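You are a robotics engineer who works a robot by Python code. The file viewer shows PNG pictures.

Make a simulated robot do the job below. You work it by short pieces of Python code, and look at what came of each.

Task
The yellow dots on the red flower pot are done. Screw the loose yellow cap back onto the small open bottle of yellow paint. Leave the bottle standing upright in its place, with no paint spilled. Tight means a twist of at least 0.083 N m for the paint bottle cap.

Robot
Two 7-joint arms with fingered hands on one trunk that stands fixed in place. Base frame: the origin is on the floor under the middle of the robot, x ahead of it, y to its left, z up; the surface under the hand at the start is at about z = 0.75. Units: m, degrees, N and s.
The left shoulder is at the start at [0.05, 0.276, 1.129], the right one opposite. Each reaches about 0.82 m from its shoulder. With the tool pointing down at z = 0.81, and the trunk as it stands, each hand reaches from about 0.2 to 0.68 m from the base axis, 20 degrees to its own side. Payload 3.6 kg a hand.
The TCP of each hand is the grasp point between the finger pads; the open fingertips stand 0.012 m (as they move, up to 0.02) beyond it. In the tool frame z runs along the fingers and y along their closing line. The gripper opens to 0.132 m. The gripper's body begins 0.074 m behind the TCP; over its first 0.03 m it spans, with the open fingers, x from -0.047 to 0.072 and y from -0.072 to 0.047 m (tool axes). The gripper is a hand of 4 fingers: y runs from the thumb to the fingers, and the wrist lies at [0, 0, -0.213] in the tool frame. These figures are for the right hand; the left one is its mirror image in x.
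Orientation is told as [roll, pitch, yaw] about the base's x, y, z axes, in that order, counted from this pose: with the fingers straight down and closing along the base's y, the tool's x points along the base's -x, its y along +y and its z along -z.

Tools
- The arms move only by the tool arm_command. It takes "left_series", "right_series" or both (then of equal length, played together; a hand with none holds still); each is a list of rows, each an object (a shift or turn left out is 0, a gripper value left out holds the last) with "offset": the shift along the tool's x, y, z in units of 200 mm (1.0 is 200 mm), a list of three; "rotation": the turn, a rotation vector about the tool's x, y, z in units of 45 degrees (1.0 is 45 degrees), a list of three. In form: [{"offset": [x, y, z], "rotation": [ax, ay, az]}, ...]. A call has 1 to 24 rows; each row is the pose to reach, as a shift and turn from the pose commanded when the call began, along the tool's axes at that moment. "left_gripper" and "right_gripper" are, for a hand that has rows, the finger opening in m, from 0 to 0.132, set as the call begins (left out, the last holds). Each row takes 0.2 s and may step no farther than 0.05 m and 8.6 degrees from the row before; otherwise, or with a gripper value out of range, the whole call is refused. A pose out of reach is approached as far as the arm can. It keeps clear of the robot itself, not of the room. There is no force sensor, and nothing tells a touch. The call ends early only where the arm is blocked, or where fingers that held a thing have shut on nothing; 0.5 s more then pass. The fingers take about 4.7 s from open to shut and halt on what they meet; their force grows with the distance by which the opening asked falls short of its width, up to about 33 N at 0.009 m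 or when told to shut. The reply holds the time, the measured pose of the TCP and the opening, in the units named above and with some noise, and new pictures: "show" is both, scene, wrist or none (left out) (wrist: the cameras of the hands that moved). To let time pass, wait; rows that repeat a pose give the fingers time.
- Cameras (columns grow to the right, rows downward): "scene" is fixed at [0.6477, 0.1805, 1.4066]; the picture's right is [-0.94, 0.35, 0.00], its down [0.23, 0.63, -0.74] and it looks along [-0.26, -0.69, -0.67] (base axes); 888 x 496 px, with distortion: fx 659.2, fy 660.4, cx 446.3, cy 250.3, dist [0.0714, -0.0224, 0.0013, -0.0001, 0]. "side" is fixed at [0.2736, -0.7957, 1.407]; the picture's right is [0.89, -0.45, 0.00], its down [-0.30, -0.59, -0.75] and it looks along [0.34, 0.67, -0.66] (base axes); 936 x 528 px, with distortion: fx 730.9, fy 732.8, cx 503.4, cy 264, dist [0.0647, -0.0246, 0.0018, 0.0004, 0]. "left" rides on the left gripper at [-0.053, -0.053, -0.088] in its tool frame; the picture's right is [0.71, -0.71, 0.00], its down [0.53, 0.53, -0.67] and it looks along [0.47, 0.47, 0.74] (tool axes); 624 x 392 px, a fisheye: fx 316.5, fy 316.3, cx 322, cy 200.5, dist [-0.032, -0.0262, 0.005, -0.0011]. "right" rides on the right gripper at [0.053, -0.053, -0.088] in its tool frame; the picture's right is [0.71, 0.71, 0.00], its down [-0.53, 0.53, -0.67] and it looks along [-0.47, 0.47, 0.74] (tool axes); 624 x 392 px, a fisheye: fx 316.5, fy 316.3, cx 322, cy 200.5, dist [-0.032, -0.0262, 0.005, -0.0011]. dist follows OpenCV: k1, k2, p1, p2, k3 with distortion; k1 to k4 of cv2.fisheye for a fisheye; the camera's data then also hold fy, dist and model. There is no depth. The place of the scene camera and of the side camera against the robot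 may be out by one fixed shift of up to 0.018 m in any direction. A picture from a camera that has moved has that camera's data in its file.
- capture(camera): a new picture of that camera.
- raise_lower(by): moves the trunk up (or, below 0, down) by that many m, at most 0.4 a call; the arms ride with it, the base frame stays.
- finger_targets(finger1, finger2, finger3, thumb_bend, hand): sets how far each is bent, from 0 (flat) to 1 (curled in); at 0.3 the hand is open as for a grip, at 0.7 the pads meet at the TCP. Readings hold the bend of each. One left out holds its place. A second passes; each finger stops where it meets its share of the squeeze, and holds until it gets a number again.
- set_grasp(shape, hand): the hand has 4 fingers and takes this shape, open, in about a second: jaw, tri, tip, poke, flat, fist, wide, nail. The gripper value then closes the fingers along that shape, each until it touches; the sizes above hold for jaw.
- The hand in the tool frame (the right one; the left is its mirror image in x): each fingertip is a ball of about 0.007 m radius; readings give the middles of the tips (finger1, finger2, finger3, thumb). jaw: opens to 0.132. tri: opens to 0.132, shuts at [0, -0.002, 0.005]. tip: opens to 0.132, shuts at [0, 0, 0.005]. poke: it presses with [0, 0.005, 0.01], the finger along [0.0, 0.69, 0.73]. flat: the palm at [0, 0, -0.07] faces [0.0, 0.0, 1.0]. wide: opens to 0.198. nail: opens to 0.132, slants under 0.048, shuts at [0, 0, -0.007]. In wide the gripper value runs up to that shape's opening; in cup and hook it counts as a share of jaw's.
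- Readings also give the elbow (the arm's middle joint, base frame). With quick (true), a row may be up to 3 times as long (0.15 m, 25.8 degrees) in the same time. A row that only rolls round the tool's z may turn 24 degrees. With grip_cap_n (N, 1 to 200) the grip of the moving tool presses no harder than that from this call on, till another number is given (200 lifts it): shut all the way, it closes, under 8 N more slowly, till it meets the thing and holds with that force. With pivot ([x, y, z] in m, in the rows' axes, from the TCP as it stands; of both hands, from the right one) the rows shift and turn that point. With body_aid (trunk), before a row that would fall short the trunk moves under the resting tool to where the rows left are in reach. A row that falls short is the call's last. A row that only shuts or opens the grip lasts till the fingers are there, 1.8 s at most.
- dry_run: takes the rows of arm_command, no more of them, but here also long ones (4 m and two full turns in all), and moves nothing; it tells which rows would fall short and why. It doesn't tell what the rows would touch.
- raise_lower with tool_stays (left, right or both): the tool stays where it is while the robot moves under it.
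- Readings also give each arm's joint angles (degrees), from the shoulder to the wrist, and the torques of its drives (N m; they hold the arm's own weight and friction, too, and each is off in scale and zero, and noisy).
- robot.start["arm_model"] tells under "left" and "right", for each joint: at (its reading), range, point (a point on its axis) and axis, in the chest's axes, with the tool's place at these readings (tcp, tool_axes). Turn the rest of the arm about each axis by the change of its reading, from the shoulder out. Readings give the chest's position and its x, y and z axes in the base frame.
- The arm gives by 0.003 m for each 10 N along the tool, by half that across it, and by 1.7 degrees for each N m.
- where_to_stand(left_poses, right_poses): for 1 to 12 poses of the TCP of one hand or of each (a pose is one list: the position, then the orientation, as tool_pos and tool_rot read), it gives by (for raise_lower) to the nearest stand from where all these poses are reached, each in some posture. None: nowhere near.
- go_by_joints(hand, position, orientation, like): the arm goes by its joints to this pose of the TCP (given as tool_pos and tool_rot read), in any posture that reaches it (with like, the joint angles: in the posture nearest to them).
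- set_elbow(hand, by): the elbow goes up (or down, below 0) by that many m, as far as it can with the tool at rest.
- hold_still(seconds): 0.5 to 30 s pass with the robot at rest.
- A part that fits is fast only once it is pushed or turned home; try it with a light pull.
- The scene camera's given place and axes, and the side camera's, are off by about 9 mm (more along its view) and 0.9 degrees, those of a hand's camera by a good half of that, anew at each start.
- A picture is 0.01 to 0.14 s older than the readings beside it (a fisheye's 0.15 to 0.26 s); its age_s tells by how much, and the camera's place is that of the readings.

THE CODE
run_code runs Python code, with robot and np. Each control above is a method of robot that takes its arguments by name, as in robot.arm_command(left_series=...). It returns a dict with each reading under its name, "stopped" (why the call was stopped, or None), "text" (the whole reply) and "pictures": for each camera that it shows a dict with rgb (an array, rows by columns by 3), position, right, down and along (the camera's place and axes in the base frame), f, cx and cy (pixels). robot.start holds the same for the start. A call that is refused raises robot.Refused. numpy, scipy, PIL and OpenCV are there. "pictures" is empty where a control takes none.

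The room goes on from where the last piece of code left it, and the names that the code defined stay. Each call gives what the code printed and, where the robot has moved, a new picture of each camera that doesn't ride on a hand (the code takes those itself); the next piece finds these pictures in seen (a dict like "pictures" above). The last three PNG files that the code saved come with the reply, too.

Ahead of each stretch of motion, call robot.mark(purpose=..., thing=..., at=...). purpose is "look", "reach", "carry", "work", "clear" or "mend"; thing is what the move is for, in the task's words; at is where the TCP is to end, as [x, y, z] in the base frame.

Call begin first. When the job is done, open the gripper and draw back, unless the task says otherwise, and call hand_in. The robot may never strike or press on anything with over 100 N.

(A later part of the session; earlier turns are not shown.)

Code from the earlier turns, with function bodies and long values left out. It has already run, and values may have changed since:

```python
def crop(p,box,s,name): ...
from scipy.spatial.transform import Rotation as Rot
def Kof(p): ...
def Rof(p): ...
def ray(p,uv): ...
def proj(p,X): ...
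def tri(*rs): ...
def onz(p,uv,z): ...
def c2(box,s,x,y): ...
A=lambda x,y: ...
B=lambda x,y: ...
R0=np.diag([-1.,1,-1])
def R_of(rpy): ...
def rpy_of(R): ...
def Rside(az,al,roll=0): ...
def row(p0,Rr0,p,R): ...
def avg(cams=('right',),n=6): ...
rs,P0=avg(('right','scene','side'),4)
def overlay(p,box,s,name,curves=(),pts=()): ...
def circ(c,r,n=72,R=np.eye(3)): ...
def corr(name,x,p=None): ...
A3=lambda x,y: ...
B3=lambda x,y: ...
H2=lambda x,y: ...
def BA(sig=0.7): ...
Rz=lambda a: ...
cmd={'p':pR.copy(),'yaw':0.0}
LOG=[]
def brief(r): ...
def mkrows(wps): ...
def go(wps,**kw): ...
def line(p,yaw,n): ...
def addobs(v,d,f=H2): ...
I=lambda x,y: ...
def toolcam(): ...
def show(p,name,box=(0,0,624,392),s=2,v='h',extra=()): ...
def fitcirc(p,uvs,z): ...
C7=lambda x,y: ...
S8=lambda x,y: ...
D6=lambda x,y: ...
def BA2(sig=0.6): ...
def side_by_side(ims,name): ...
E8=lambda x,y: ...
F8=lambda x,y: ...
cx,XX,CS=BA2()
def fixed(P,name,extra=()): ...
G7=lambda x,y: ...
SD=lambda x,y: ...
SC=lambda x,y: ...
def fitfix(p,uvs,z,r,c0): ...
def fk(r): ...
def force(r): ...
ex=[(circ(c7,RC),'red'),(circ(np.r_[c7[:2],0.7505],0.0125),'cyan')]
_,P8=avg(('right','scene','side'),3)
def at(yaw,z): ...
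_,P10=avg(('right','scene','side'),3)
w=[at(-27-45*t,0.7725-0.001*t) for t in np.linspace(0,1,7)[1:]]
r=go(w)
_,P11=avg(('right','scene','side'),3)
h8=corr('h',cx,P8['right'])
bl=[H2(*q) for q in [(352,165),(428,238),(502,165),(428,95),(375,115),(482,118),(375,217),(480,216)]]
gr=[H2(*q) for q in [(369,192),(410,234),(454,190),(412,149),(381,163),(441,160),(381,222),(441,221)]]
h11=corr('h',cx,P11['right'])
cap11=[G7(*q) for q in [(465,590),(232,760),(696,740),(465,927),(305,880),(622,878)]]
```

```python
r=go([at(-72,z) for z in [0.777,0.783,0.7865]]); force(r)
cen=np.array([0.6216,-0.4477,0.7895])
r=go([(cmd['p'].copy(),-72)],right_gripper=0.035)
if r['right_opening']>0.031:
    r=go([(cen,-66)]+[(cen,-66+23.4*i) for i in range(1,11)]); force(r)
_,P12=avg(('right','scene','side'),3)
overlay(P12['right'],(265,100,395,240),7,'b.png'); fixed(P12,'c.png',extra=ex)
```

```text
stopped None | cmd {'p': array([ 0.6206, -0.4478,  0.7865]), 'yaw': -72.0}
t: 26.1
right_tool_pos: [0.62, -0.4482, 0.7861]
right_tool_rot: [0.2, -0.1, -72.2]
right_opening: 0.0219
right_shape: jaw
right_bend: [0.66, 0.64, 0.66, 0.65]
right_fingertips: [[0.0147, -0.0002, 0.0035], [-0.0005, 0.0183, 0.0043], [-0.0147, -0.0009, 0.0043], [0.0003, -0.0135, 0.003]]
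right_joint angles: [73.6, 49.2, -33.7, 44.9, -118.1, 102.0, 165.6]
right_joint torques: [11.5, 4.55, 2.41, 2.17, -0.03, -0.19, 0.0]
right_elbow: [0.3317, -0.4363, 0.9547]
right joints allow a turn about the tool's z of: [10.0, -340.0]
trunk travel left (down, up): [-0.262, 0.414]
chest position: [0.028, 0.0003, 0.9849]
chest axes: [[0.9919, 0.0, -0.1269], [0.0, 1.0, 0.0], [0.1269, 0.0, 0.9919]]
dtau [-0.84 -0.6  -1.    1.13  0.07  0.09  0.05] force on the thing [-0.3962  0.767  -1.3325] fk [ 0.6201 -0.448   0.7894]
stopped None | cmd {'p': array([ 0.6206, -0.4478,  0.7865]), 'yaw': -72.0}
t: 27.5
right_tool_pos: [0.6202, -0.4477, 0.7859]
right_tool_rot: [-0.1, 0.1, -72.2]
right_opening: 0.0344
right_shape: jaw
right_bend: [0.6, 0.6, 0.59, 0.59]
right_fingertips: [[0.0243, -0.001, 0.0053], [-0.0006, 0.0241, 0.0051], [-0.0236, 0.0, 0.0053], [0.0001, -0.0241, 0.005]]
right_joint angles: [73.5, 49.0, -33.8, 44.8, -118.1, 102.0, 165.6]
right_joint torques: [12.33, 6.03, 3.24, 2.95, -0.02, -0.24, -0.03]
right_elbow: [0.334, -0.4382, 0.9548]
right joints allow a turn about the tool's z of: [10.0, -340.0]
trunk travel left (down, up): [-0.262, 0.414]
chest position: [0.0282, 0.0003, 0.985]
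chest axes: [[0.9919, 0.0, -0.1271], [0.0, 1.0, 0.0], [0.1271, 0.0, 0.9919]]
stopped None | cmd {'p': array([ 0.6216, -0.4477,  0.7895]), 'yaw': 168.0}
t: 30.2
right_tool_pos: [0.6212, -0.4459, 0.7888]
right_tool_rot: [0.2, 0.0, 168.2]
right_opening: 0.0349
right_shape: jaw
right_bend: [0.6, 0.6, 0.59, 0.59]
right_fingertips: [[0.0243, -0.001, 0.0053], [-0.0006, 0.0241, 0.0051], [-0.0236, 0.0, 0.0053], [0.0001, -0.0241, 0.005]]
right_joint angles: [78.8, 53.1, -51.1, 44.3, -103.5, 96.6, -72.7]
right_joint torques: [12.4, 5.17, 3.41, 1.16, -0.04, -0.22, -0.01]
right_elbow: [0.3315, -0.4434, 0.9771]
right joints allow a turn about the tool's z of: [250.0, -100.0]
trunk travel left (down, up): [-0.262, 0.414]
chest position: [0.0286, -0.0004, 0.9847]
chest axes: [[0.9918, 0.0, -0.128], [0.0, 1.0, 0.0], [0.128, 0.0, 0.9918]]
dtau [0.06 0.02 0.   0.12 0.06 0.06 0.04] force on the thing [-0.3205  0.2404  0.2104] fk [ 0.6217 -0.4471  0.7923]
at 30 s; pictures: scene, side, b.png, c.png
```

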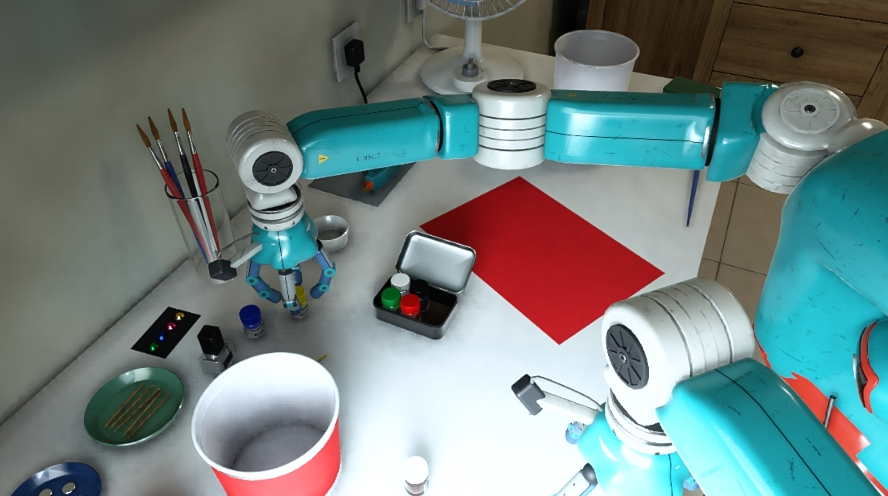

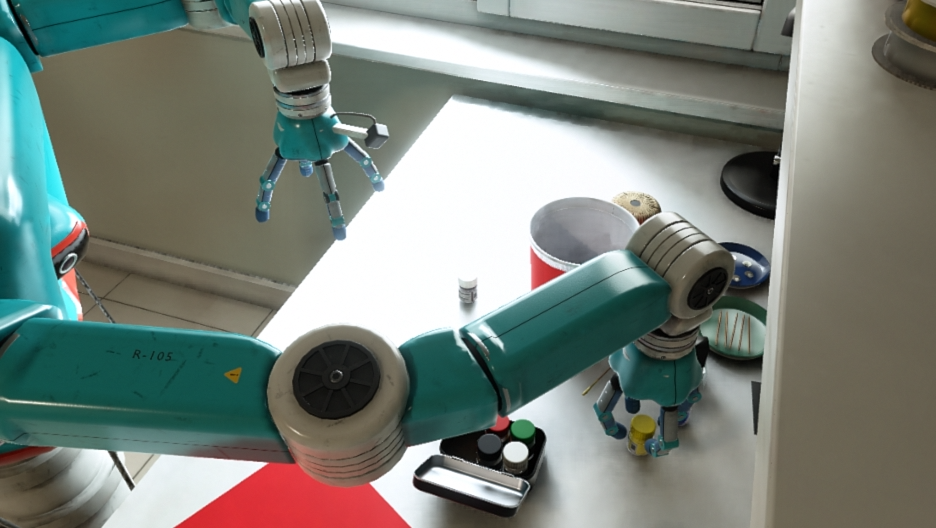

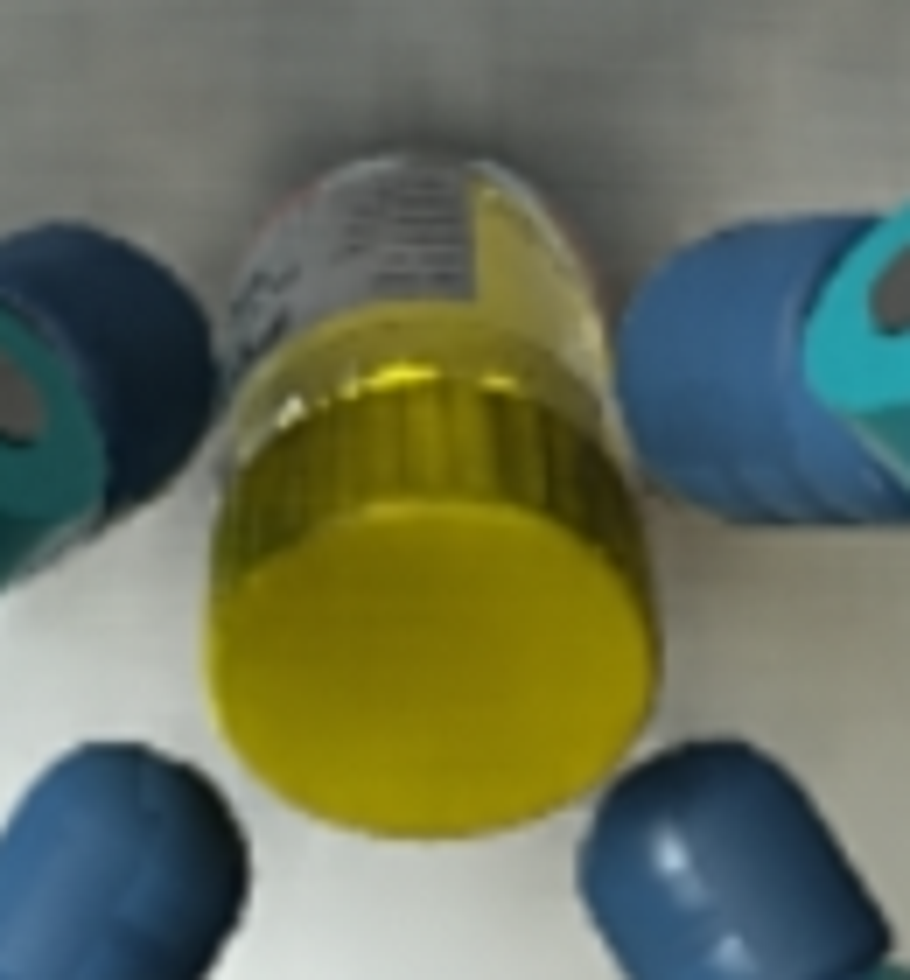

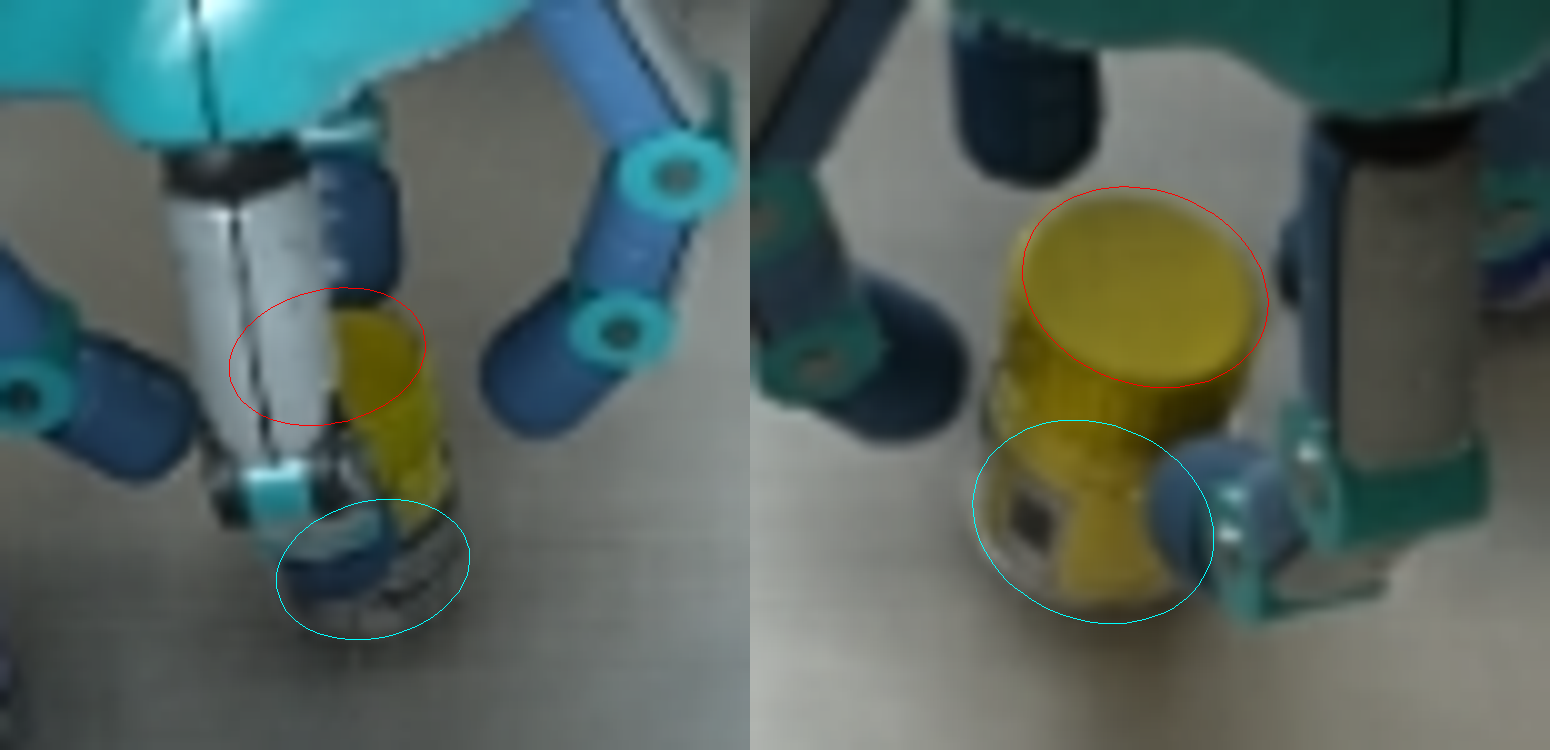

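```python
h12=corr('h',cx,P12['right'])
cap12=[G7(*q) for q in [(430,499),(202,660),(660,665),(430,840),(275,555),(590,557),(272,788),(590,788)]]
for z in [0.787,0.788,0.789,0.790]: print(z,fitcirc(h12,cap12,z),onz(CS['side'],SD(1136,288),z))
r=go([(cen,168)],right_gripper=0.0,grip_cap_n=30); force(r)
_,P13=avg(('right','scene','side'),3)
overlay(P13['right'],(265,100,395,240),7,'b.png'); fixed(P13,'c.png',extra=ex)
```

```text
0.787 (array([ 0.6221, -0.447 ,  0.0123]), np.float64(0.00034174739704724566)) [ 0.6232 -0.4454  0.787 ]
0.788 (array([ 0.6229, -0.4465,  0.0122]), np.float64(0.00033800901159881415)) [ 0.6227 -0.446   0.788 ]
0.789 (array([ 0.6236, -0.446 ,  0.012 ]), np.float64(0.0003342706261590337)) [ 0.6221 -0.4465  0.789 ]
0.79 (array([ 0.6243, -0.4455,  0.0119]), np.float64(0.00033053224070556456)) [ 0.6216 -0.4471  0.79  ]
stopped None | cmd {'p': array([ 0.6216, -0.4477,  0.7895]), 'yaw': 168.0}
t: 31.5
right_tool_pos: [0.622, -0.4465, 0.7897]
right_tool_rot: [0.2, -0.1, 167.9]
right_opening: 0.0214
right_shape: jaw
right_bend: [0.65, 0.65, 0.65, 0.63]
right_fingertips: [[0.0151, -0.0002, 0.0049], [-0.0002, 0.0157, 0.0044], [-0.0151, -0.0001, 0.0052], [0.0002, -0.0153, 0.0043]]
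right_joint angles: [78.6, 53.2, -51.0, 44.5, -103.5, 96.6, -72.4]
right_joint torques: [12.12, 5.5, 3.54, 1.56, -0.03, -0.24, -0.01]
right_elbow: [0.3318, -0.4469, 0.9773]
right joints allow a turn about the tool's z of: [250.0, -100.0]
trunk travel left (down, up): [-0.262, 0.414]
chest position: [0.0286, -0.0005, 0.9847]
chest axes: [[0.9918, 0.0, -0.128], [0.0, 1.0, 0.0001], [0.128, -0.0001, 0.9918]]
dtau [-0.22  0.35  0.13  0.52  0.07  0.04  0.04] force on the thing [-0.276   0.3254  0.3262] fk [ 0.621  -0.4477  0.7914]
at 32 s; pictures: scene, side, b.png, c.png
```

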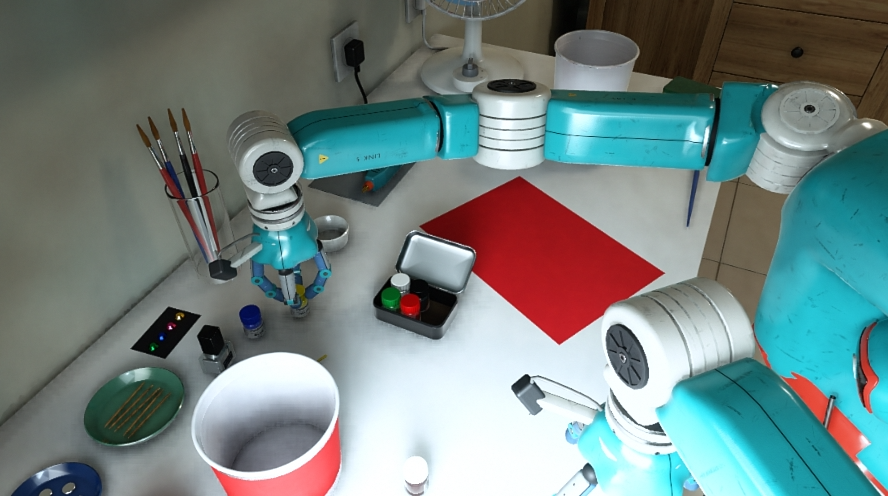

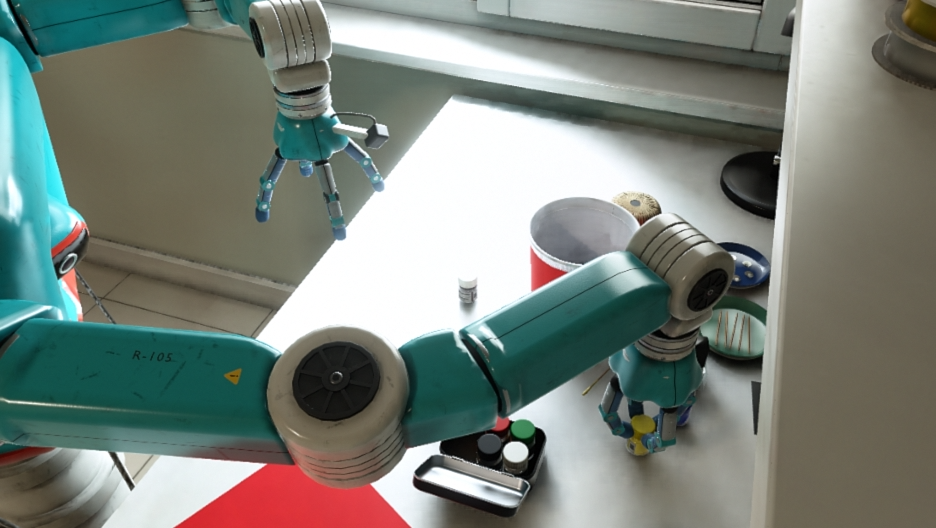

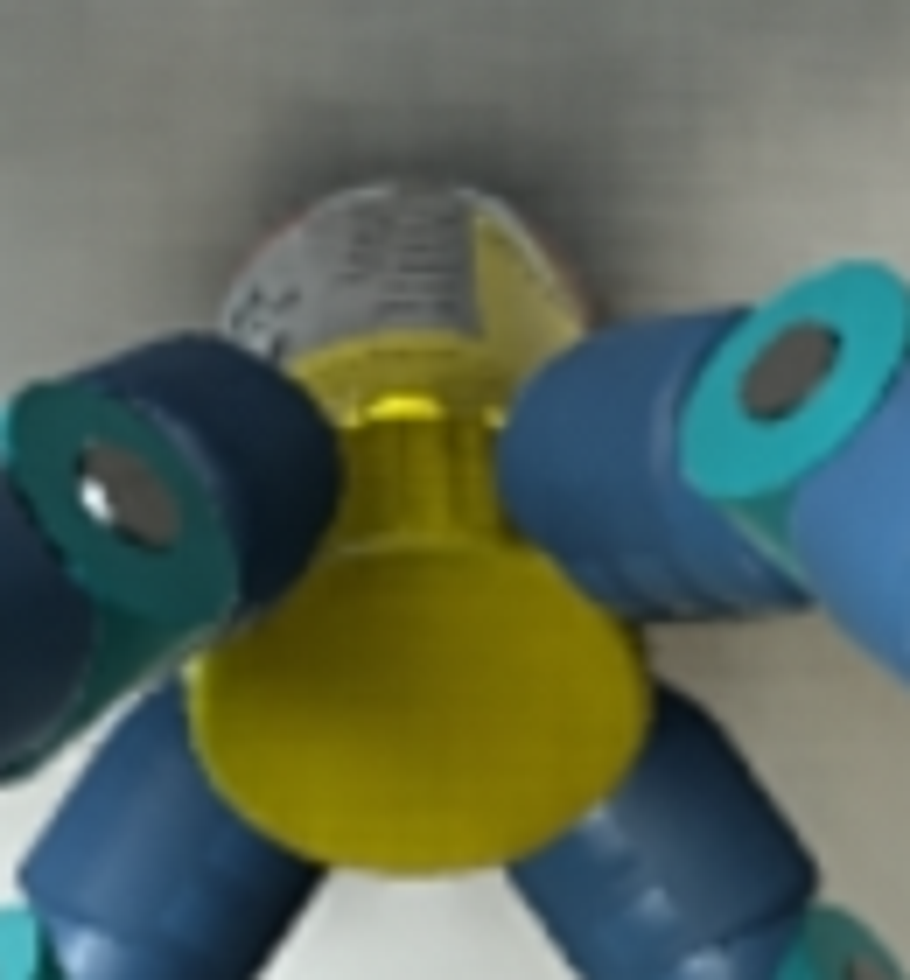

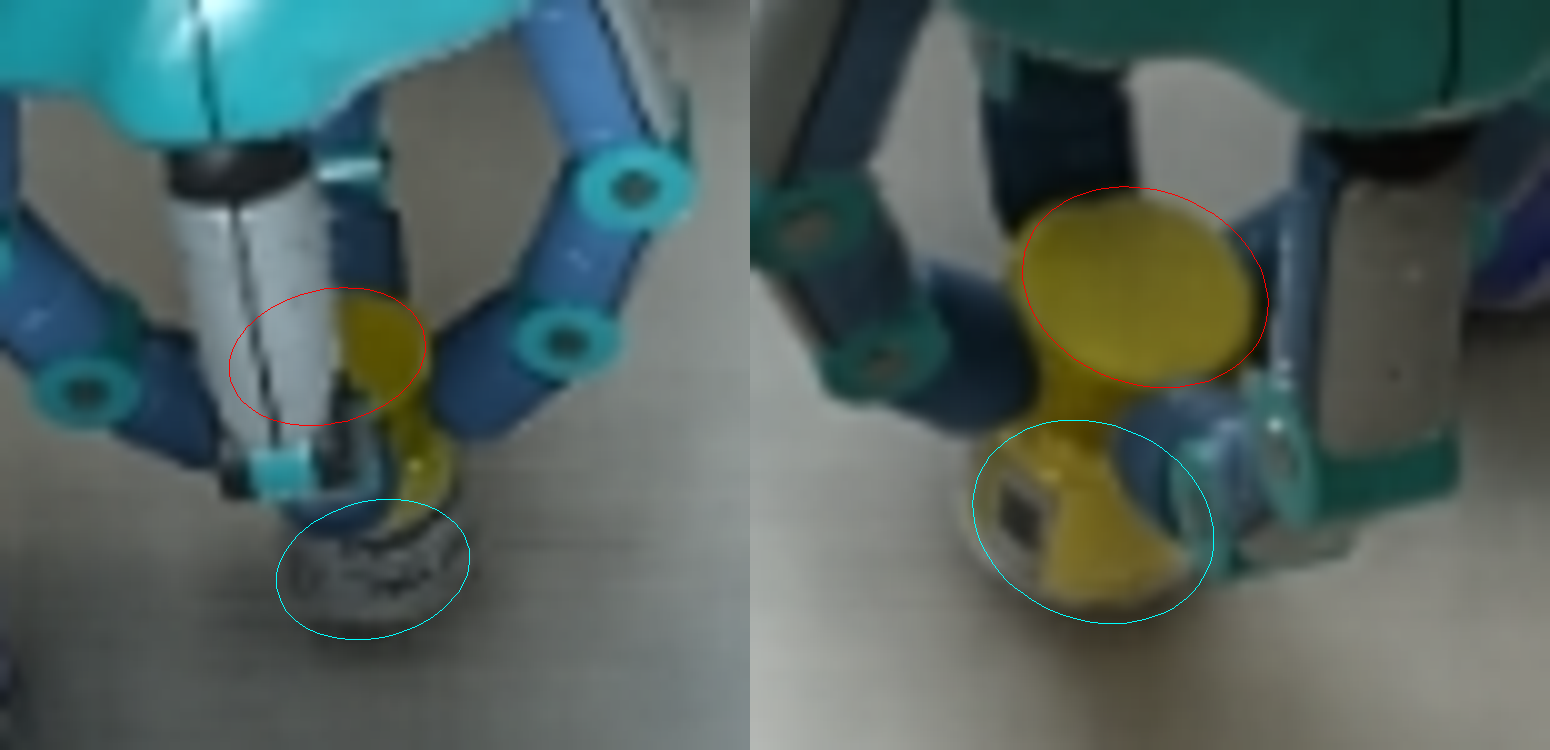

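```python
axT=np.array([0.6214,-0.4477])
def at(yaw,z): return (np.r_[axT-np.array([0.02,0.11])*max(0,0.787-z),z],yaw)
w=[at(168,z) for z in [0.786,0.781,0.776]]+[at(168-57*t,0.773-0.001*t) for t in np.linspace(0,1,8)[1:]]
r=go(w); force(r)
_,P14=avg(('right','scene','side'),3)
overlay(P14['right'],(265,100,395,240),7,'b.png'); fixed(P14,'c.png',extra=ex)
```

```text
stopped None | cmd {'p': array([ 0.6211, -0.4493,  0.772 ]), 'yaw': 111.0}
t: 33.9
right_tool_pos: [0.6231, -0.4462, 0.7854]
right_tool_rot: [-0.6, 0.1, 111.4]
right_opening: 0.022
right_shape: jaw
right_bend: [0.66, 0.66, 0.65, 0.63]
right_fingertips: [[0.0139, 0.0007, 0.0038], [-0.0001, 0.0141, 0.004], [-0.0151, -0.0003, 0.0047], [0.0002, -0.0153, 0.0043]]
right_joint angles: [77.7, 52.6, -49.4, 43.9, -104.9, 96.0, -16.4]
right_joint torques: [3.73, 1.34, -0.41, -0.74, -0.21, -0.08, 0.06]
right_elbow: [0.3272, -0.4451, 0.9744]
right joints allow a turn about the tool's z of: [190.0, -150.0]
trunk travel left (down, up): [-0.262, 0.414]
chest position: [0.0252, 0.0007, 0.9846]
chest axes: [[0.9921, -0.0001, -0.1258], [0.0, 1.0, -0.0011], [0.1258, 0.0011, 0.9921]]
dtau [-8.61 -3.81 -3.82 -1.78 -0.11  0.2   0.11] force on the thing [ -0.6711  -0.55   -16.6976] fk [ 0.6202 -0.448   0.7873]
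at 34 s; pictures: scene, side, b.png, c.png
```

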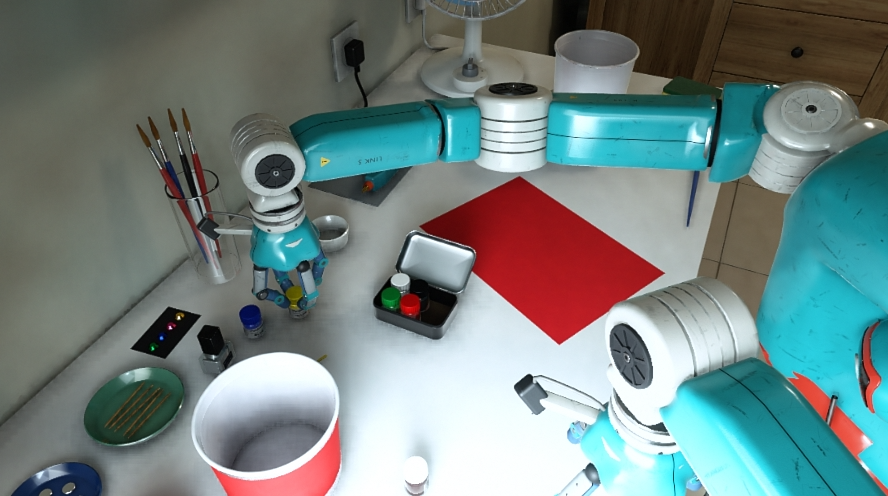

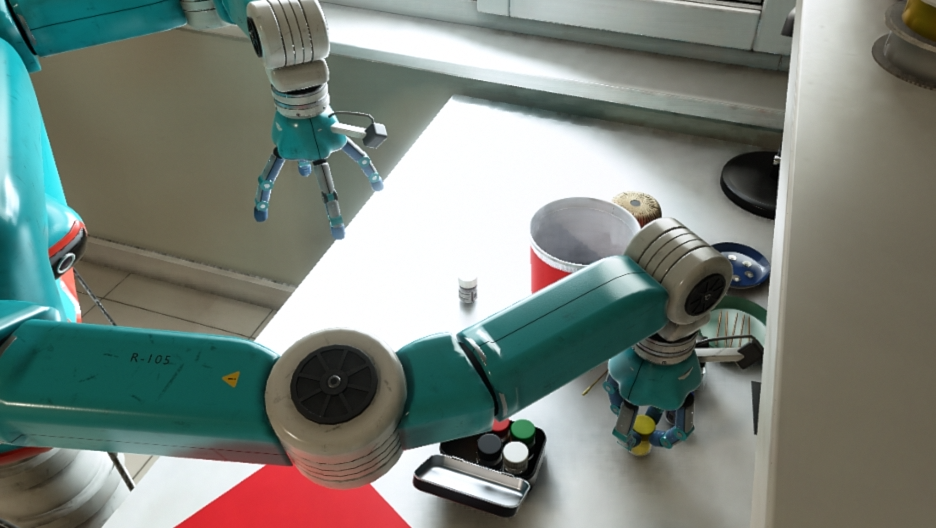

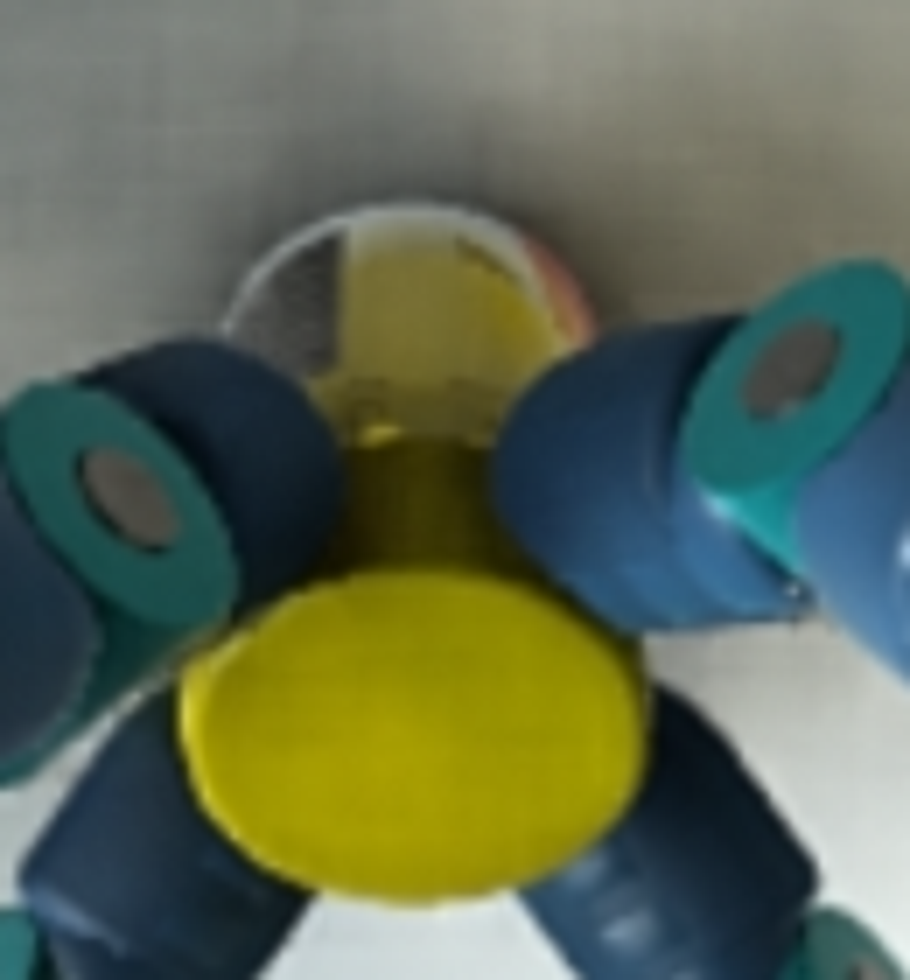

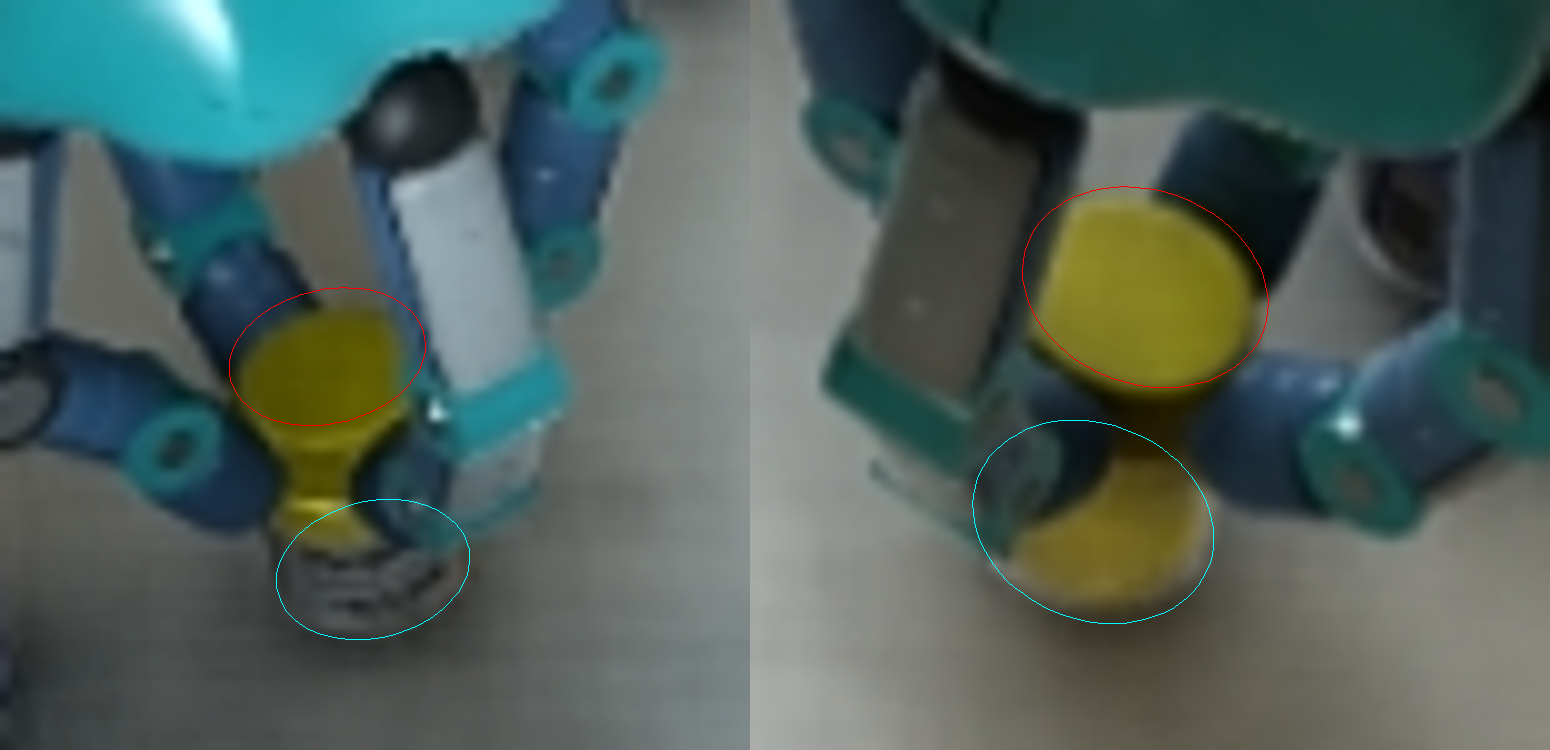

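```python
for k in ['left_tool_pos','left_tool_rot','left_joint angles','left_elbow']: print(k,r[k])
print(np.mean([l[1]['left_tool_pos'] for l in LOG[1:7]],0),np.mean([l[1]['left_tool_rot'] for l in LOG[1:7]],0))
CR=[cmd['p'].copy(),Rz(cmd['yaw'])]
CL=[np.mean([l[1]['left_tool_pos'] for l in LOG[1:7]],0),R0.copy()]
from scipy.spatial.transform import Slerp
def slerp(Ra,Rb,t): return Slerp([0,1],Rot.from_matrix([Ra,Rb]))(float(np.clip(t,0,1))).as_matrix()
def meet(M,az,tilt,al,yaw):
    a=np.radians(az+180); d=np.array([np.cos(a),np.sin(a),0])
    Rr=Rot.from_rotvec(np.cross([0,0,-1.],d)*np.radians(tilt)).as_matrix()@Rz(yaw)
    Rl=Rside(az,al); G=np.array(M)+Rr[:,2]*0.027
    return Rr,Rl,G-Rl[:,2]*0.003
for M,az,tilt,al in [([0.46,-0.26,0.89],-75,20,0),([0.46,-0.26,0.89],-75,0,0),([0.48,-0.27,0.89],-65,20,0),([0.48,-0.27,0.89],-75,20,5)]:
    Rr,Rl,G=meet(M,az,tilt,al,az+237)
    rr=[row(*CR,[0.6214,-0.4477,0.83],CR[1]),row(*CR,M,Rr),row(*CR,M,Rr),row(*CR,M,Rr)]
    ll=[row(*CL,CL[0]+[0.01,-0.05,0],slerp(R0,Rl,0.3)),row(*CL,G-Rl[:,2]*0.06,Rl),row(*CL,G-Rl[:,2]*0.03,Rl),row(*CL,G,Rl)]
    print(M,az,tilt,al,robot.dry_run(left_series=ll,right_series=rr)['text'])
```

```text
left_tool_pos [0.4166, -0.0257, 0.8632]
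left_tool_rot [-0.1, 0.0, 0.0]
left_joint angles [101.0, 22.4, -65.0, 89.4, -85.2, 98.3, -1.6]
left_elbow [0.379, 0.2576, 1.0316]
[ 0.4173 -0.0268  0.8622] [0.     0.0833 0.0667]
[0.46, -0.26, 0.89] -75 20 0 every row is in reach
left fingertips at the last pose, as now bent (base frame): [[0.458, -0.254, 0.939], [0.529, -0.235, 0.866], [0.458, -0.254, 0.793], [0.388, -0.273, 0.866]]
right fingertips at the last pose, as now bent (base frame): [[0.474, -0.262, 0.883], [0.455, -0.272, 0.882], [0.446, -0.254, 0.889], [0.464, -0.245, 0.89]]
[0.46, -0.26, 0.89] -75 0 0 every row is in reach
left fingertips at the last pose, as now bent (base frame): [[0.461, -0.263, 0.938], [0.531, -0.244, 0.865], [0.461, -0.263, 0.792], [0.39, -0.282, 0.865]]
right fingertips at the last pose, as now bent (base frame): [[0.474, -0.264, 0.886], [0.455, -0.274, 0.886], [0.446, -0.255, 0.886], [0.465, -0.245, 0.886]]
[0.48, -0.27, 0.89] -65 20 0 left hand would fall short: row 2, 3, 4 (row 2: joint 5 at its end (1 is at the shoulder); short by 0.044 m and 26.0 degrees; another posture of the arm reaches the last pose; with body_aid the robot looks for a place from which the rows are in reach)
left fingertips at the last pose, as now bent (base frame): [[0.477, -0.264, 0.939], [0.543, -0.233, 0.866], [0.477, -0.264, 0.793], [0.411, -0.295, 0.866]]
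right fingertips at the last pose, as now bent (base frame): [[0.494, -0.27, 0.883], [0.477, -0.282, 0.882], [0.465, -0.267, 0.889], [0.482, -0.254, 0.89]]
[0.48, -0.27, 0.89] -75 20 5 every row is in reach
left fingertips at the last pose, as now bent (base frame): [[0.48, -0.27, 0.939], [0.549, -0.245, 0.866], [0.477, -0.257, 0.793], [0.408, -0.282, 0.866]]
right fingertips at the last pose, as now bent (base frame): [[0.494, -0.272, 0.883], [0.475, -0.282, 0.882], [0.465, -0.264, 0.889], [0.484, -0.255, 0.89]]
at 34 s; pictures: scene, side
```

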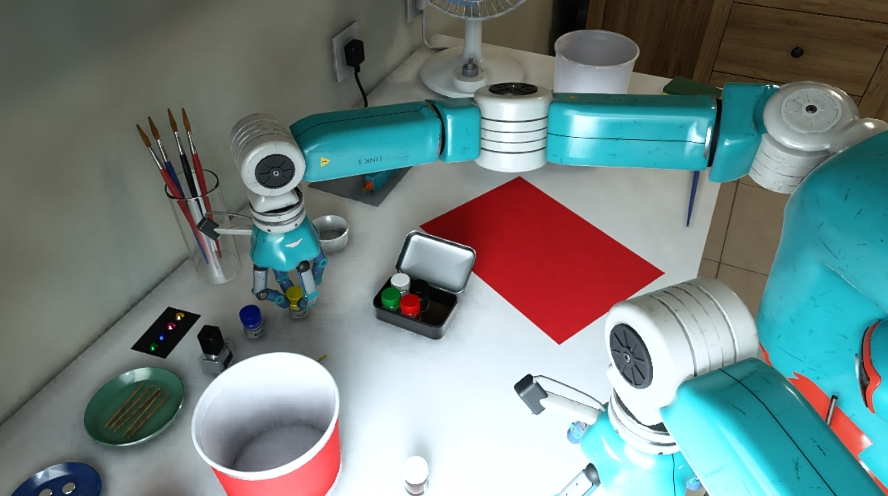

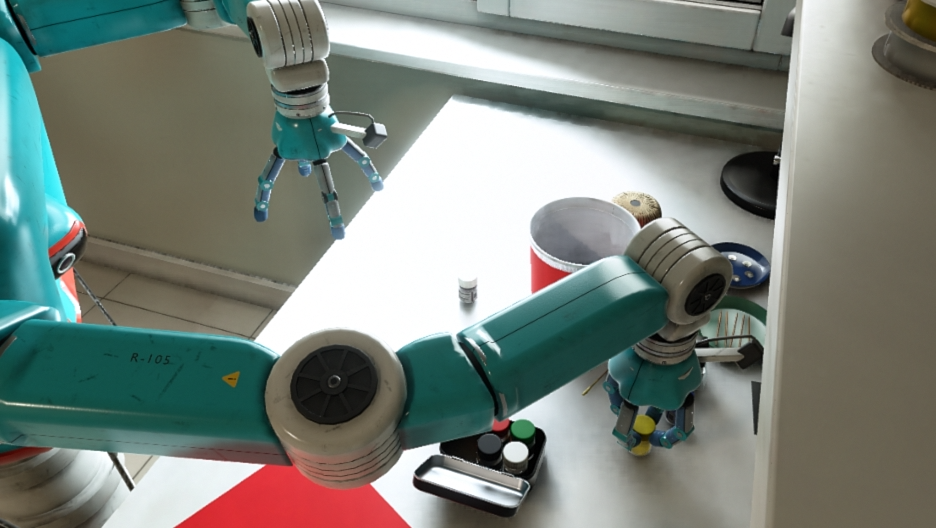

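```python
M=np.array([0.45,-0.255,0.89]); Rr,Rl,G=meet(M,-90,18,0,147)
robot.mark(purpose='carry',thing='bottle of yellow paint',at=M.tolist())
r=go([at(111,z) for z in [0.778,0.785,0.792,0.802]]); force(r)
_,P15=avg(('right','scene','side'),3)
overlay(P15['right'],(265,100,395,240),7,'b.png'); fixed(P15,'c.png',extra=ex)
CR=[cmd['p'].copy(),Rz(cmd['yaw'])]
from scipy.interpolate import BPoly
def bez(pts,t): return BPoly(np.array(pts)[:,None,:],[0,1])(t)
ease=lambda t:0.5-0.5*np.cos(np.pi*t)
T=np.linspace(0,1,17)[1:]
Gp=G-Rl[:,2]*0.055
wr=[(bez([CR[0],CR[0]+[0,0,0.07],[0.56,-0.36,0.89],M],ease(t)),slerp(CR[1],Rr,ease(np.clip((t-0.15)/0.85,0,1)))) for t in T]
wl=[(CL[0]+(Gp-CL[0])*t+np.array([0,0,0.015])*np.sin(np.pi*t),slerp(CL[1],Rl,t)) for t in T]
print(max(np.linalg.norm(a[0]-b_[0]) for a,b_ in zip(wr,wr[1:])))
print(robot.dry_run(left_series=[row(*CL,*q) for q in wl+[(G,Rl)]],right_series=[row(*CR,*q) for q in wr+[wr[-1]]])['text'])
```

```text
stopped None | cmd {'p': array([ 0.6214, -0.4477,  0.802 ]), 'yaw': 111.0}
t: 35.0
right_tool_pos: [0.6201, -0.447, 0.8018]
right_tool_rot: [0.3, 0.0, 111.1]
right_opening: 0.022
right_shape: jaw
right_bend: [0.65, 0.66, 0.65, 0.63]
right_fingertips: [[0.0139, 0.0007, 0.0038], [-0.0001, 0.0141, 0.004], [-0.0143, -0.0005, 0.0051], [0.0002, -0.0153, 0.0043]]
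right_joint angles: [79.4, 53.4, -49.6, 44.7, -104.4, 98.5, -15.6]
right_joint torques: [12.5, 5.71, 3.45, 1.65, 0.0, -0.22, 0.0]
right_elbow: [0.3314, -0.4476, 0.9812]
right joints allow a turn about the tool's z of: [190.0, -150.0]
trunk travel left (down, up): [-0.262, 0.414]
chest position: [0.0284, -0.0005, 0.9839]
chest axes: [[0.9918, 0.0, -0.1279], [0.0, 1.0, 0.0001], [0.1279, -0.0001, 0.9918]]
dtau [0.16 0.56 0.04 0.61 0.1  0.06 0.05] force on the thing [-0.4061  0.3878  0.8386] fk [ 0.62   -0.4475  0.8041]
0.03210600521925567
every row is in reach
left fingertips at the last pose, as now bent (base frame): [[0.45, -0.249, 0.939], [0.523, -0.249, 0.866], [0.45, -0.249, 0.793], [0.377, -0.249, 0.866]]
right fingertips at the last pose, as now bent (base frame): [[0.463, -0.261, 0.883], [0.442, -0.265, 0.882], [0.437, -0.245, 0.887], [0.458, -0.241, 0.89]]
at 35 s; pictures: scene, side, b.png, c.png
```

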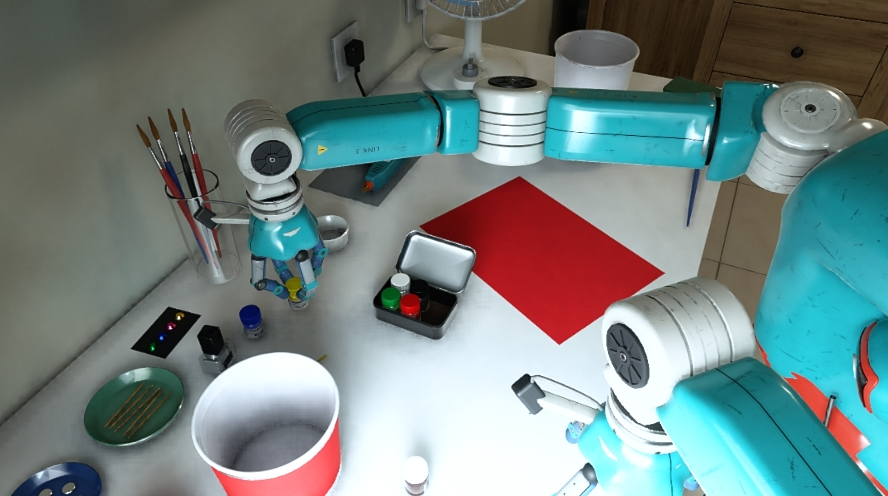

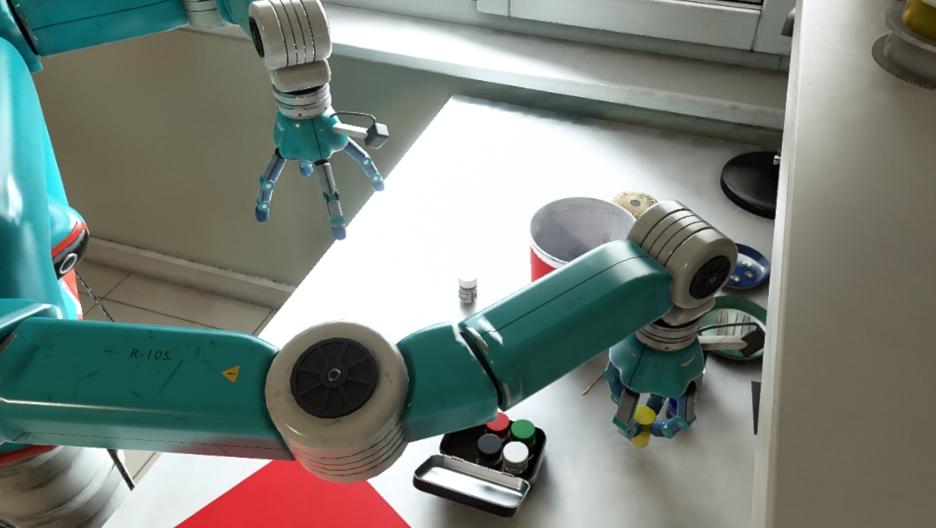

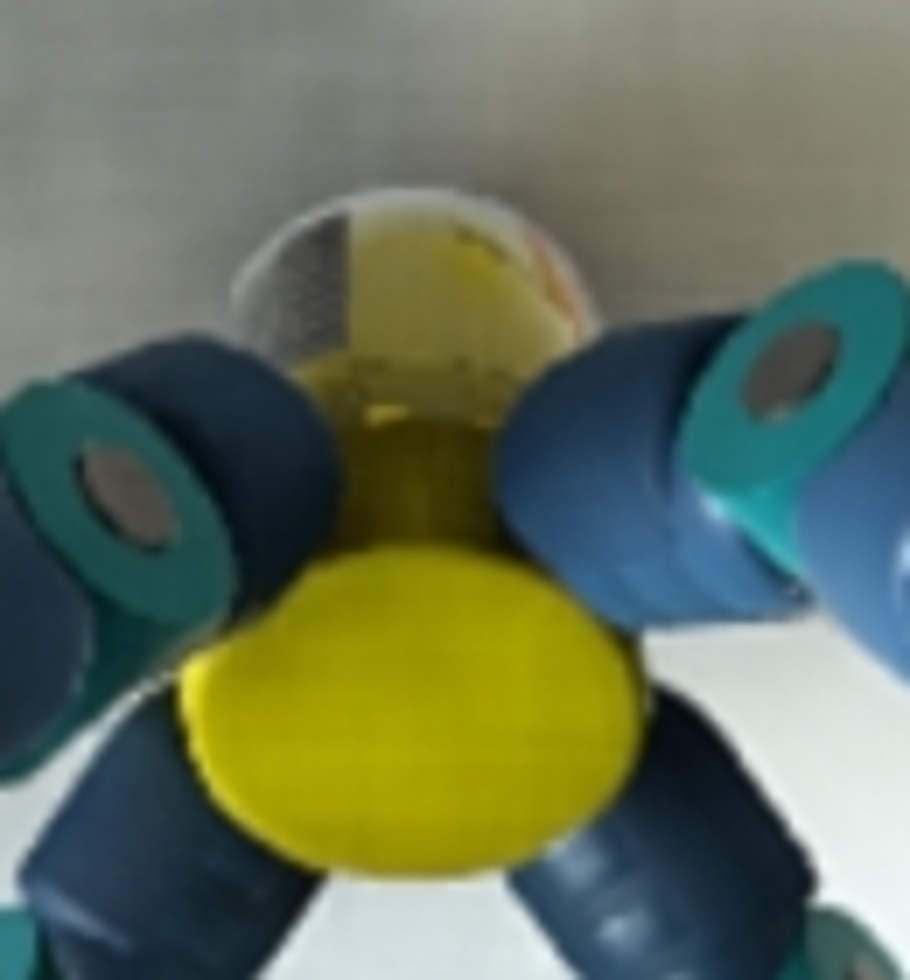

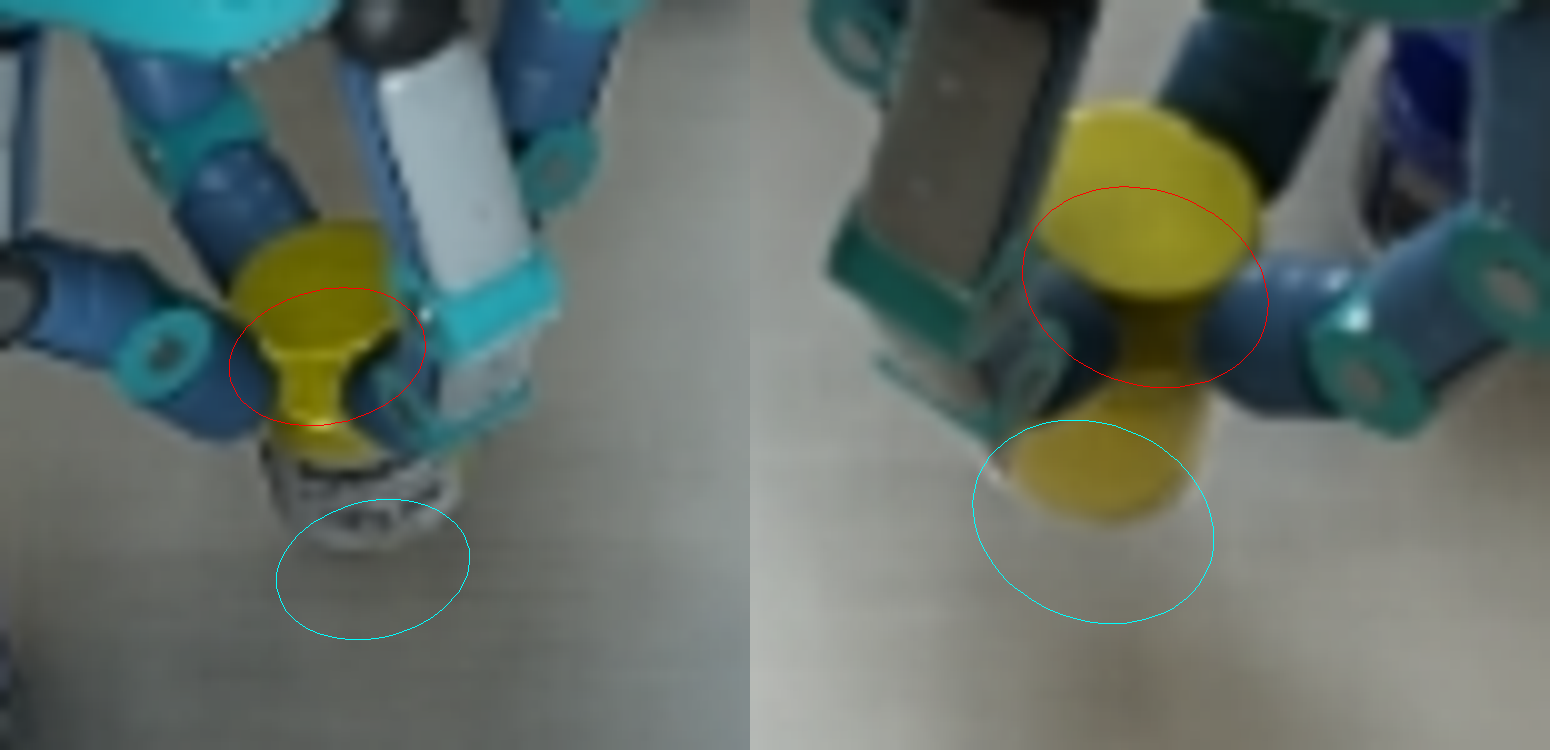

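```python
def mv(wl=None,wr=None,**kw):
    a={}
    if wl: a['left_series']=[row(*CL,*q) for q in wl]
    if wr: a['right_series']=[row(*CR,*q) for q in wr]
    r=robot.arm_command(**a,**kw)
    if wl: CL[:]=[np.array(wl[-1][0],float),wl[-1][1]]
    if wr: CR[:]=[np.array(wr[-1][0],float),wr[-1][1]]
    LOG.append((None,{k:v for k,v in r.items() if k!='pictures'}))
    print('stopped',r['stopped'],'cmdL',CL[0],rpy_of(CL[1]),'cmdR',CR[0],rpy_of(CR[1])); print(r['text']); return r
r=mv(wl,wr,left_gripper=0.055)
if r['stopped'] is None:
    robot.mark(purpose='reach',thing='bottle of yellow paint',at=G.tolist())
    r=robot.finger_targets(finger1=1.0,hand='left'); print(r['text'])
_,P16=avg(('right','left','scene','side'),3)
overlay(P16['right'],(0,0,624,392),2,'a.png');overlay(P16['left'],(0,0,624,392),2,'b.png')
```

```text
stopped None cmdL [ 0.45   -0.1887  0.8643] [-90. -90.   0.] cmdR [ 0.45  -0.255  0.89 ] [-15.243   -9.6892 148.2996]
t: 38.7
left_tool_pos: [0.4515, -0.1885, 0.8629]
left_tool_rot: [156.5, -89.8, 113.7]
left_opening: 0.0537
left_shape: jaw
left_bend: [0.54, 0.54, 0.54, 0.54]
left_fingertips: [[-0.0334, -0.0004, 0.0043], [0.0007, 0.0341, 0.0052], [0.0334, -0.0003, 0.0053], [0.0, -0.0342, 0.0047]]
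left_joint angles: [84.7, 24.4, -84.3, 86.8, -134.6, -16.6, -56.3]
left_joint torques: [15.15, 2.64, 5.64, -0.29, 0.08, -0.7, 0.09]
left_elbow: [0.3765, 0.2957, 0.9377]
right_tool_pos: [0.4477, -0.2548, 0.8892]
right_tool_rot: [-15.3, -9.6, 148.4]
right_opening: 0.022
right_shape: jaw
right_bend: [0.65, 0.66, 0.65, 0.63]
right_fingertips: [[0.0139, 0.0007, 0.0038], [-0.0001, 0.0141, 0.004], [-0.0143, -0.0005, 0.0051], [0.0002, -0.0153, 0.0043]]
right_joint angles: [69.4, 69.9, -36.7, 108.9, -74.8, 95.5, -0.9]
right_joint torques: [8.8, 5.11, 4.82, -0.07, 0.02, -0.4, -0.03]
right_elbow: [0.2666, -0.5222, 0.9897]
left joints allow a turn about the tool's z of: [140.0, -240.0]
right joints allow a turn about the tool's z of: [180.0, -170.0]
trunk travel left (down, up): [-0.262, 0.414]
chest position: [0.0282, -0.0004, 0.9843]
chest axes: [[0.9919, 0.0, -0.1274], [0.0, 1.0, 0.0], [0.1274, 0.0, 0.9919]]
t: 40.6
left_tool_pos: [0.4512, -0.1885, 0.8658]
left_tool_rot: [-160.7, -90.0, 71.2]
left_opening: 0.043
left_shape: fingers
left_bend: [1.0, 0.54, 0.54, 0.54]
left_fingertips: [[0.0166, 0.0, -0.0377], [0.0007, 0.0341, 0.0052], [0.0334, -0.0003, 0.0053], [0.0, -0.0342, 0.0047]]
left_joint angles: [84.7, 24.6, -84.2, 87.1, -134.4, -16.2, -56.3]
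left_joint torques: [14.91, 2.9, 5.94, 0.2, 0.03, -0.55, 0.09]
left_elbow: [0.375, 0.295, 0.9389]
right_tool_pos: [0.4479, -0.255, 0.8891]
right_tool_rot: [-15.3, -9.7, 148.4]
right_opening: 0.022
right_shape: jaw
right_bend: [0.65, 0.66, 0.65, 0.63]
right_fingertips: [[0.0139, 0.0007, 0.0038], [-0.0001, 0.0141, 0.004], [-0.0143, -0.0005, 0.0051], [0.0002, -0.0153, 0.0043]]
right_joint angles: [69.4, 69.9, -36.8, 108.9, -74.8, 95.6, -1.0]
right_joint torques: [9.1, 5.11, 5.06, 0.06, 0.07, -0.39, -0.02]
right_elbow: [0.2666, -0.5222, 0.9897]
trunk travel left (down, up): [-0.262, 0.414]
chest position: [0.0283, -0.0004, 0.9843]
chest axes: [[0.9919, 0.0, -0.1274], [0.0, 1.0, 0.0], [0.1274, 0.0, 0.9919]]
at 41 s; pictures: scene, side, a.png, b.png
```

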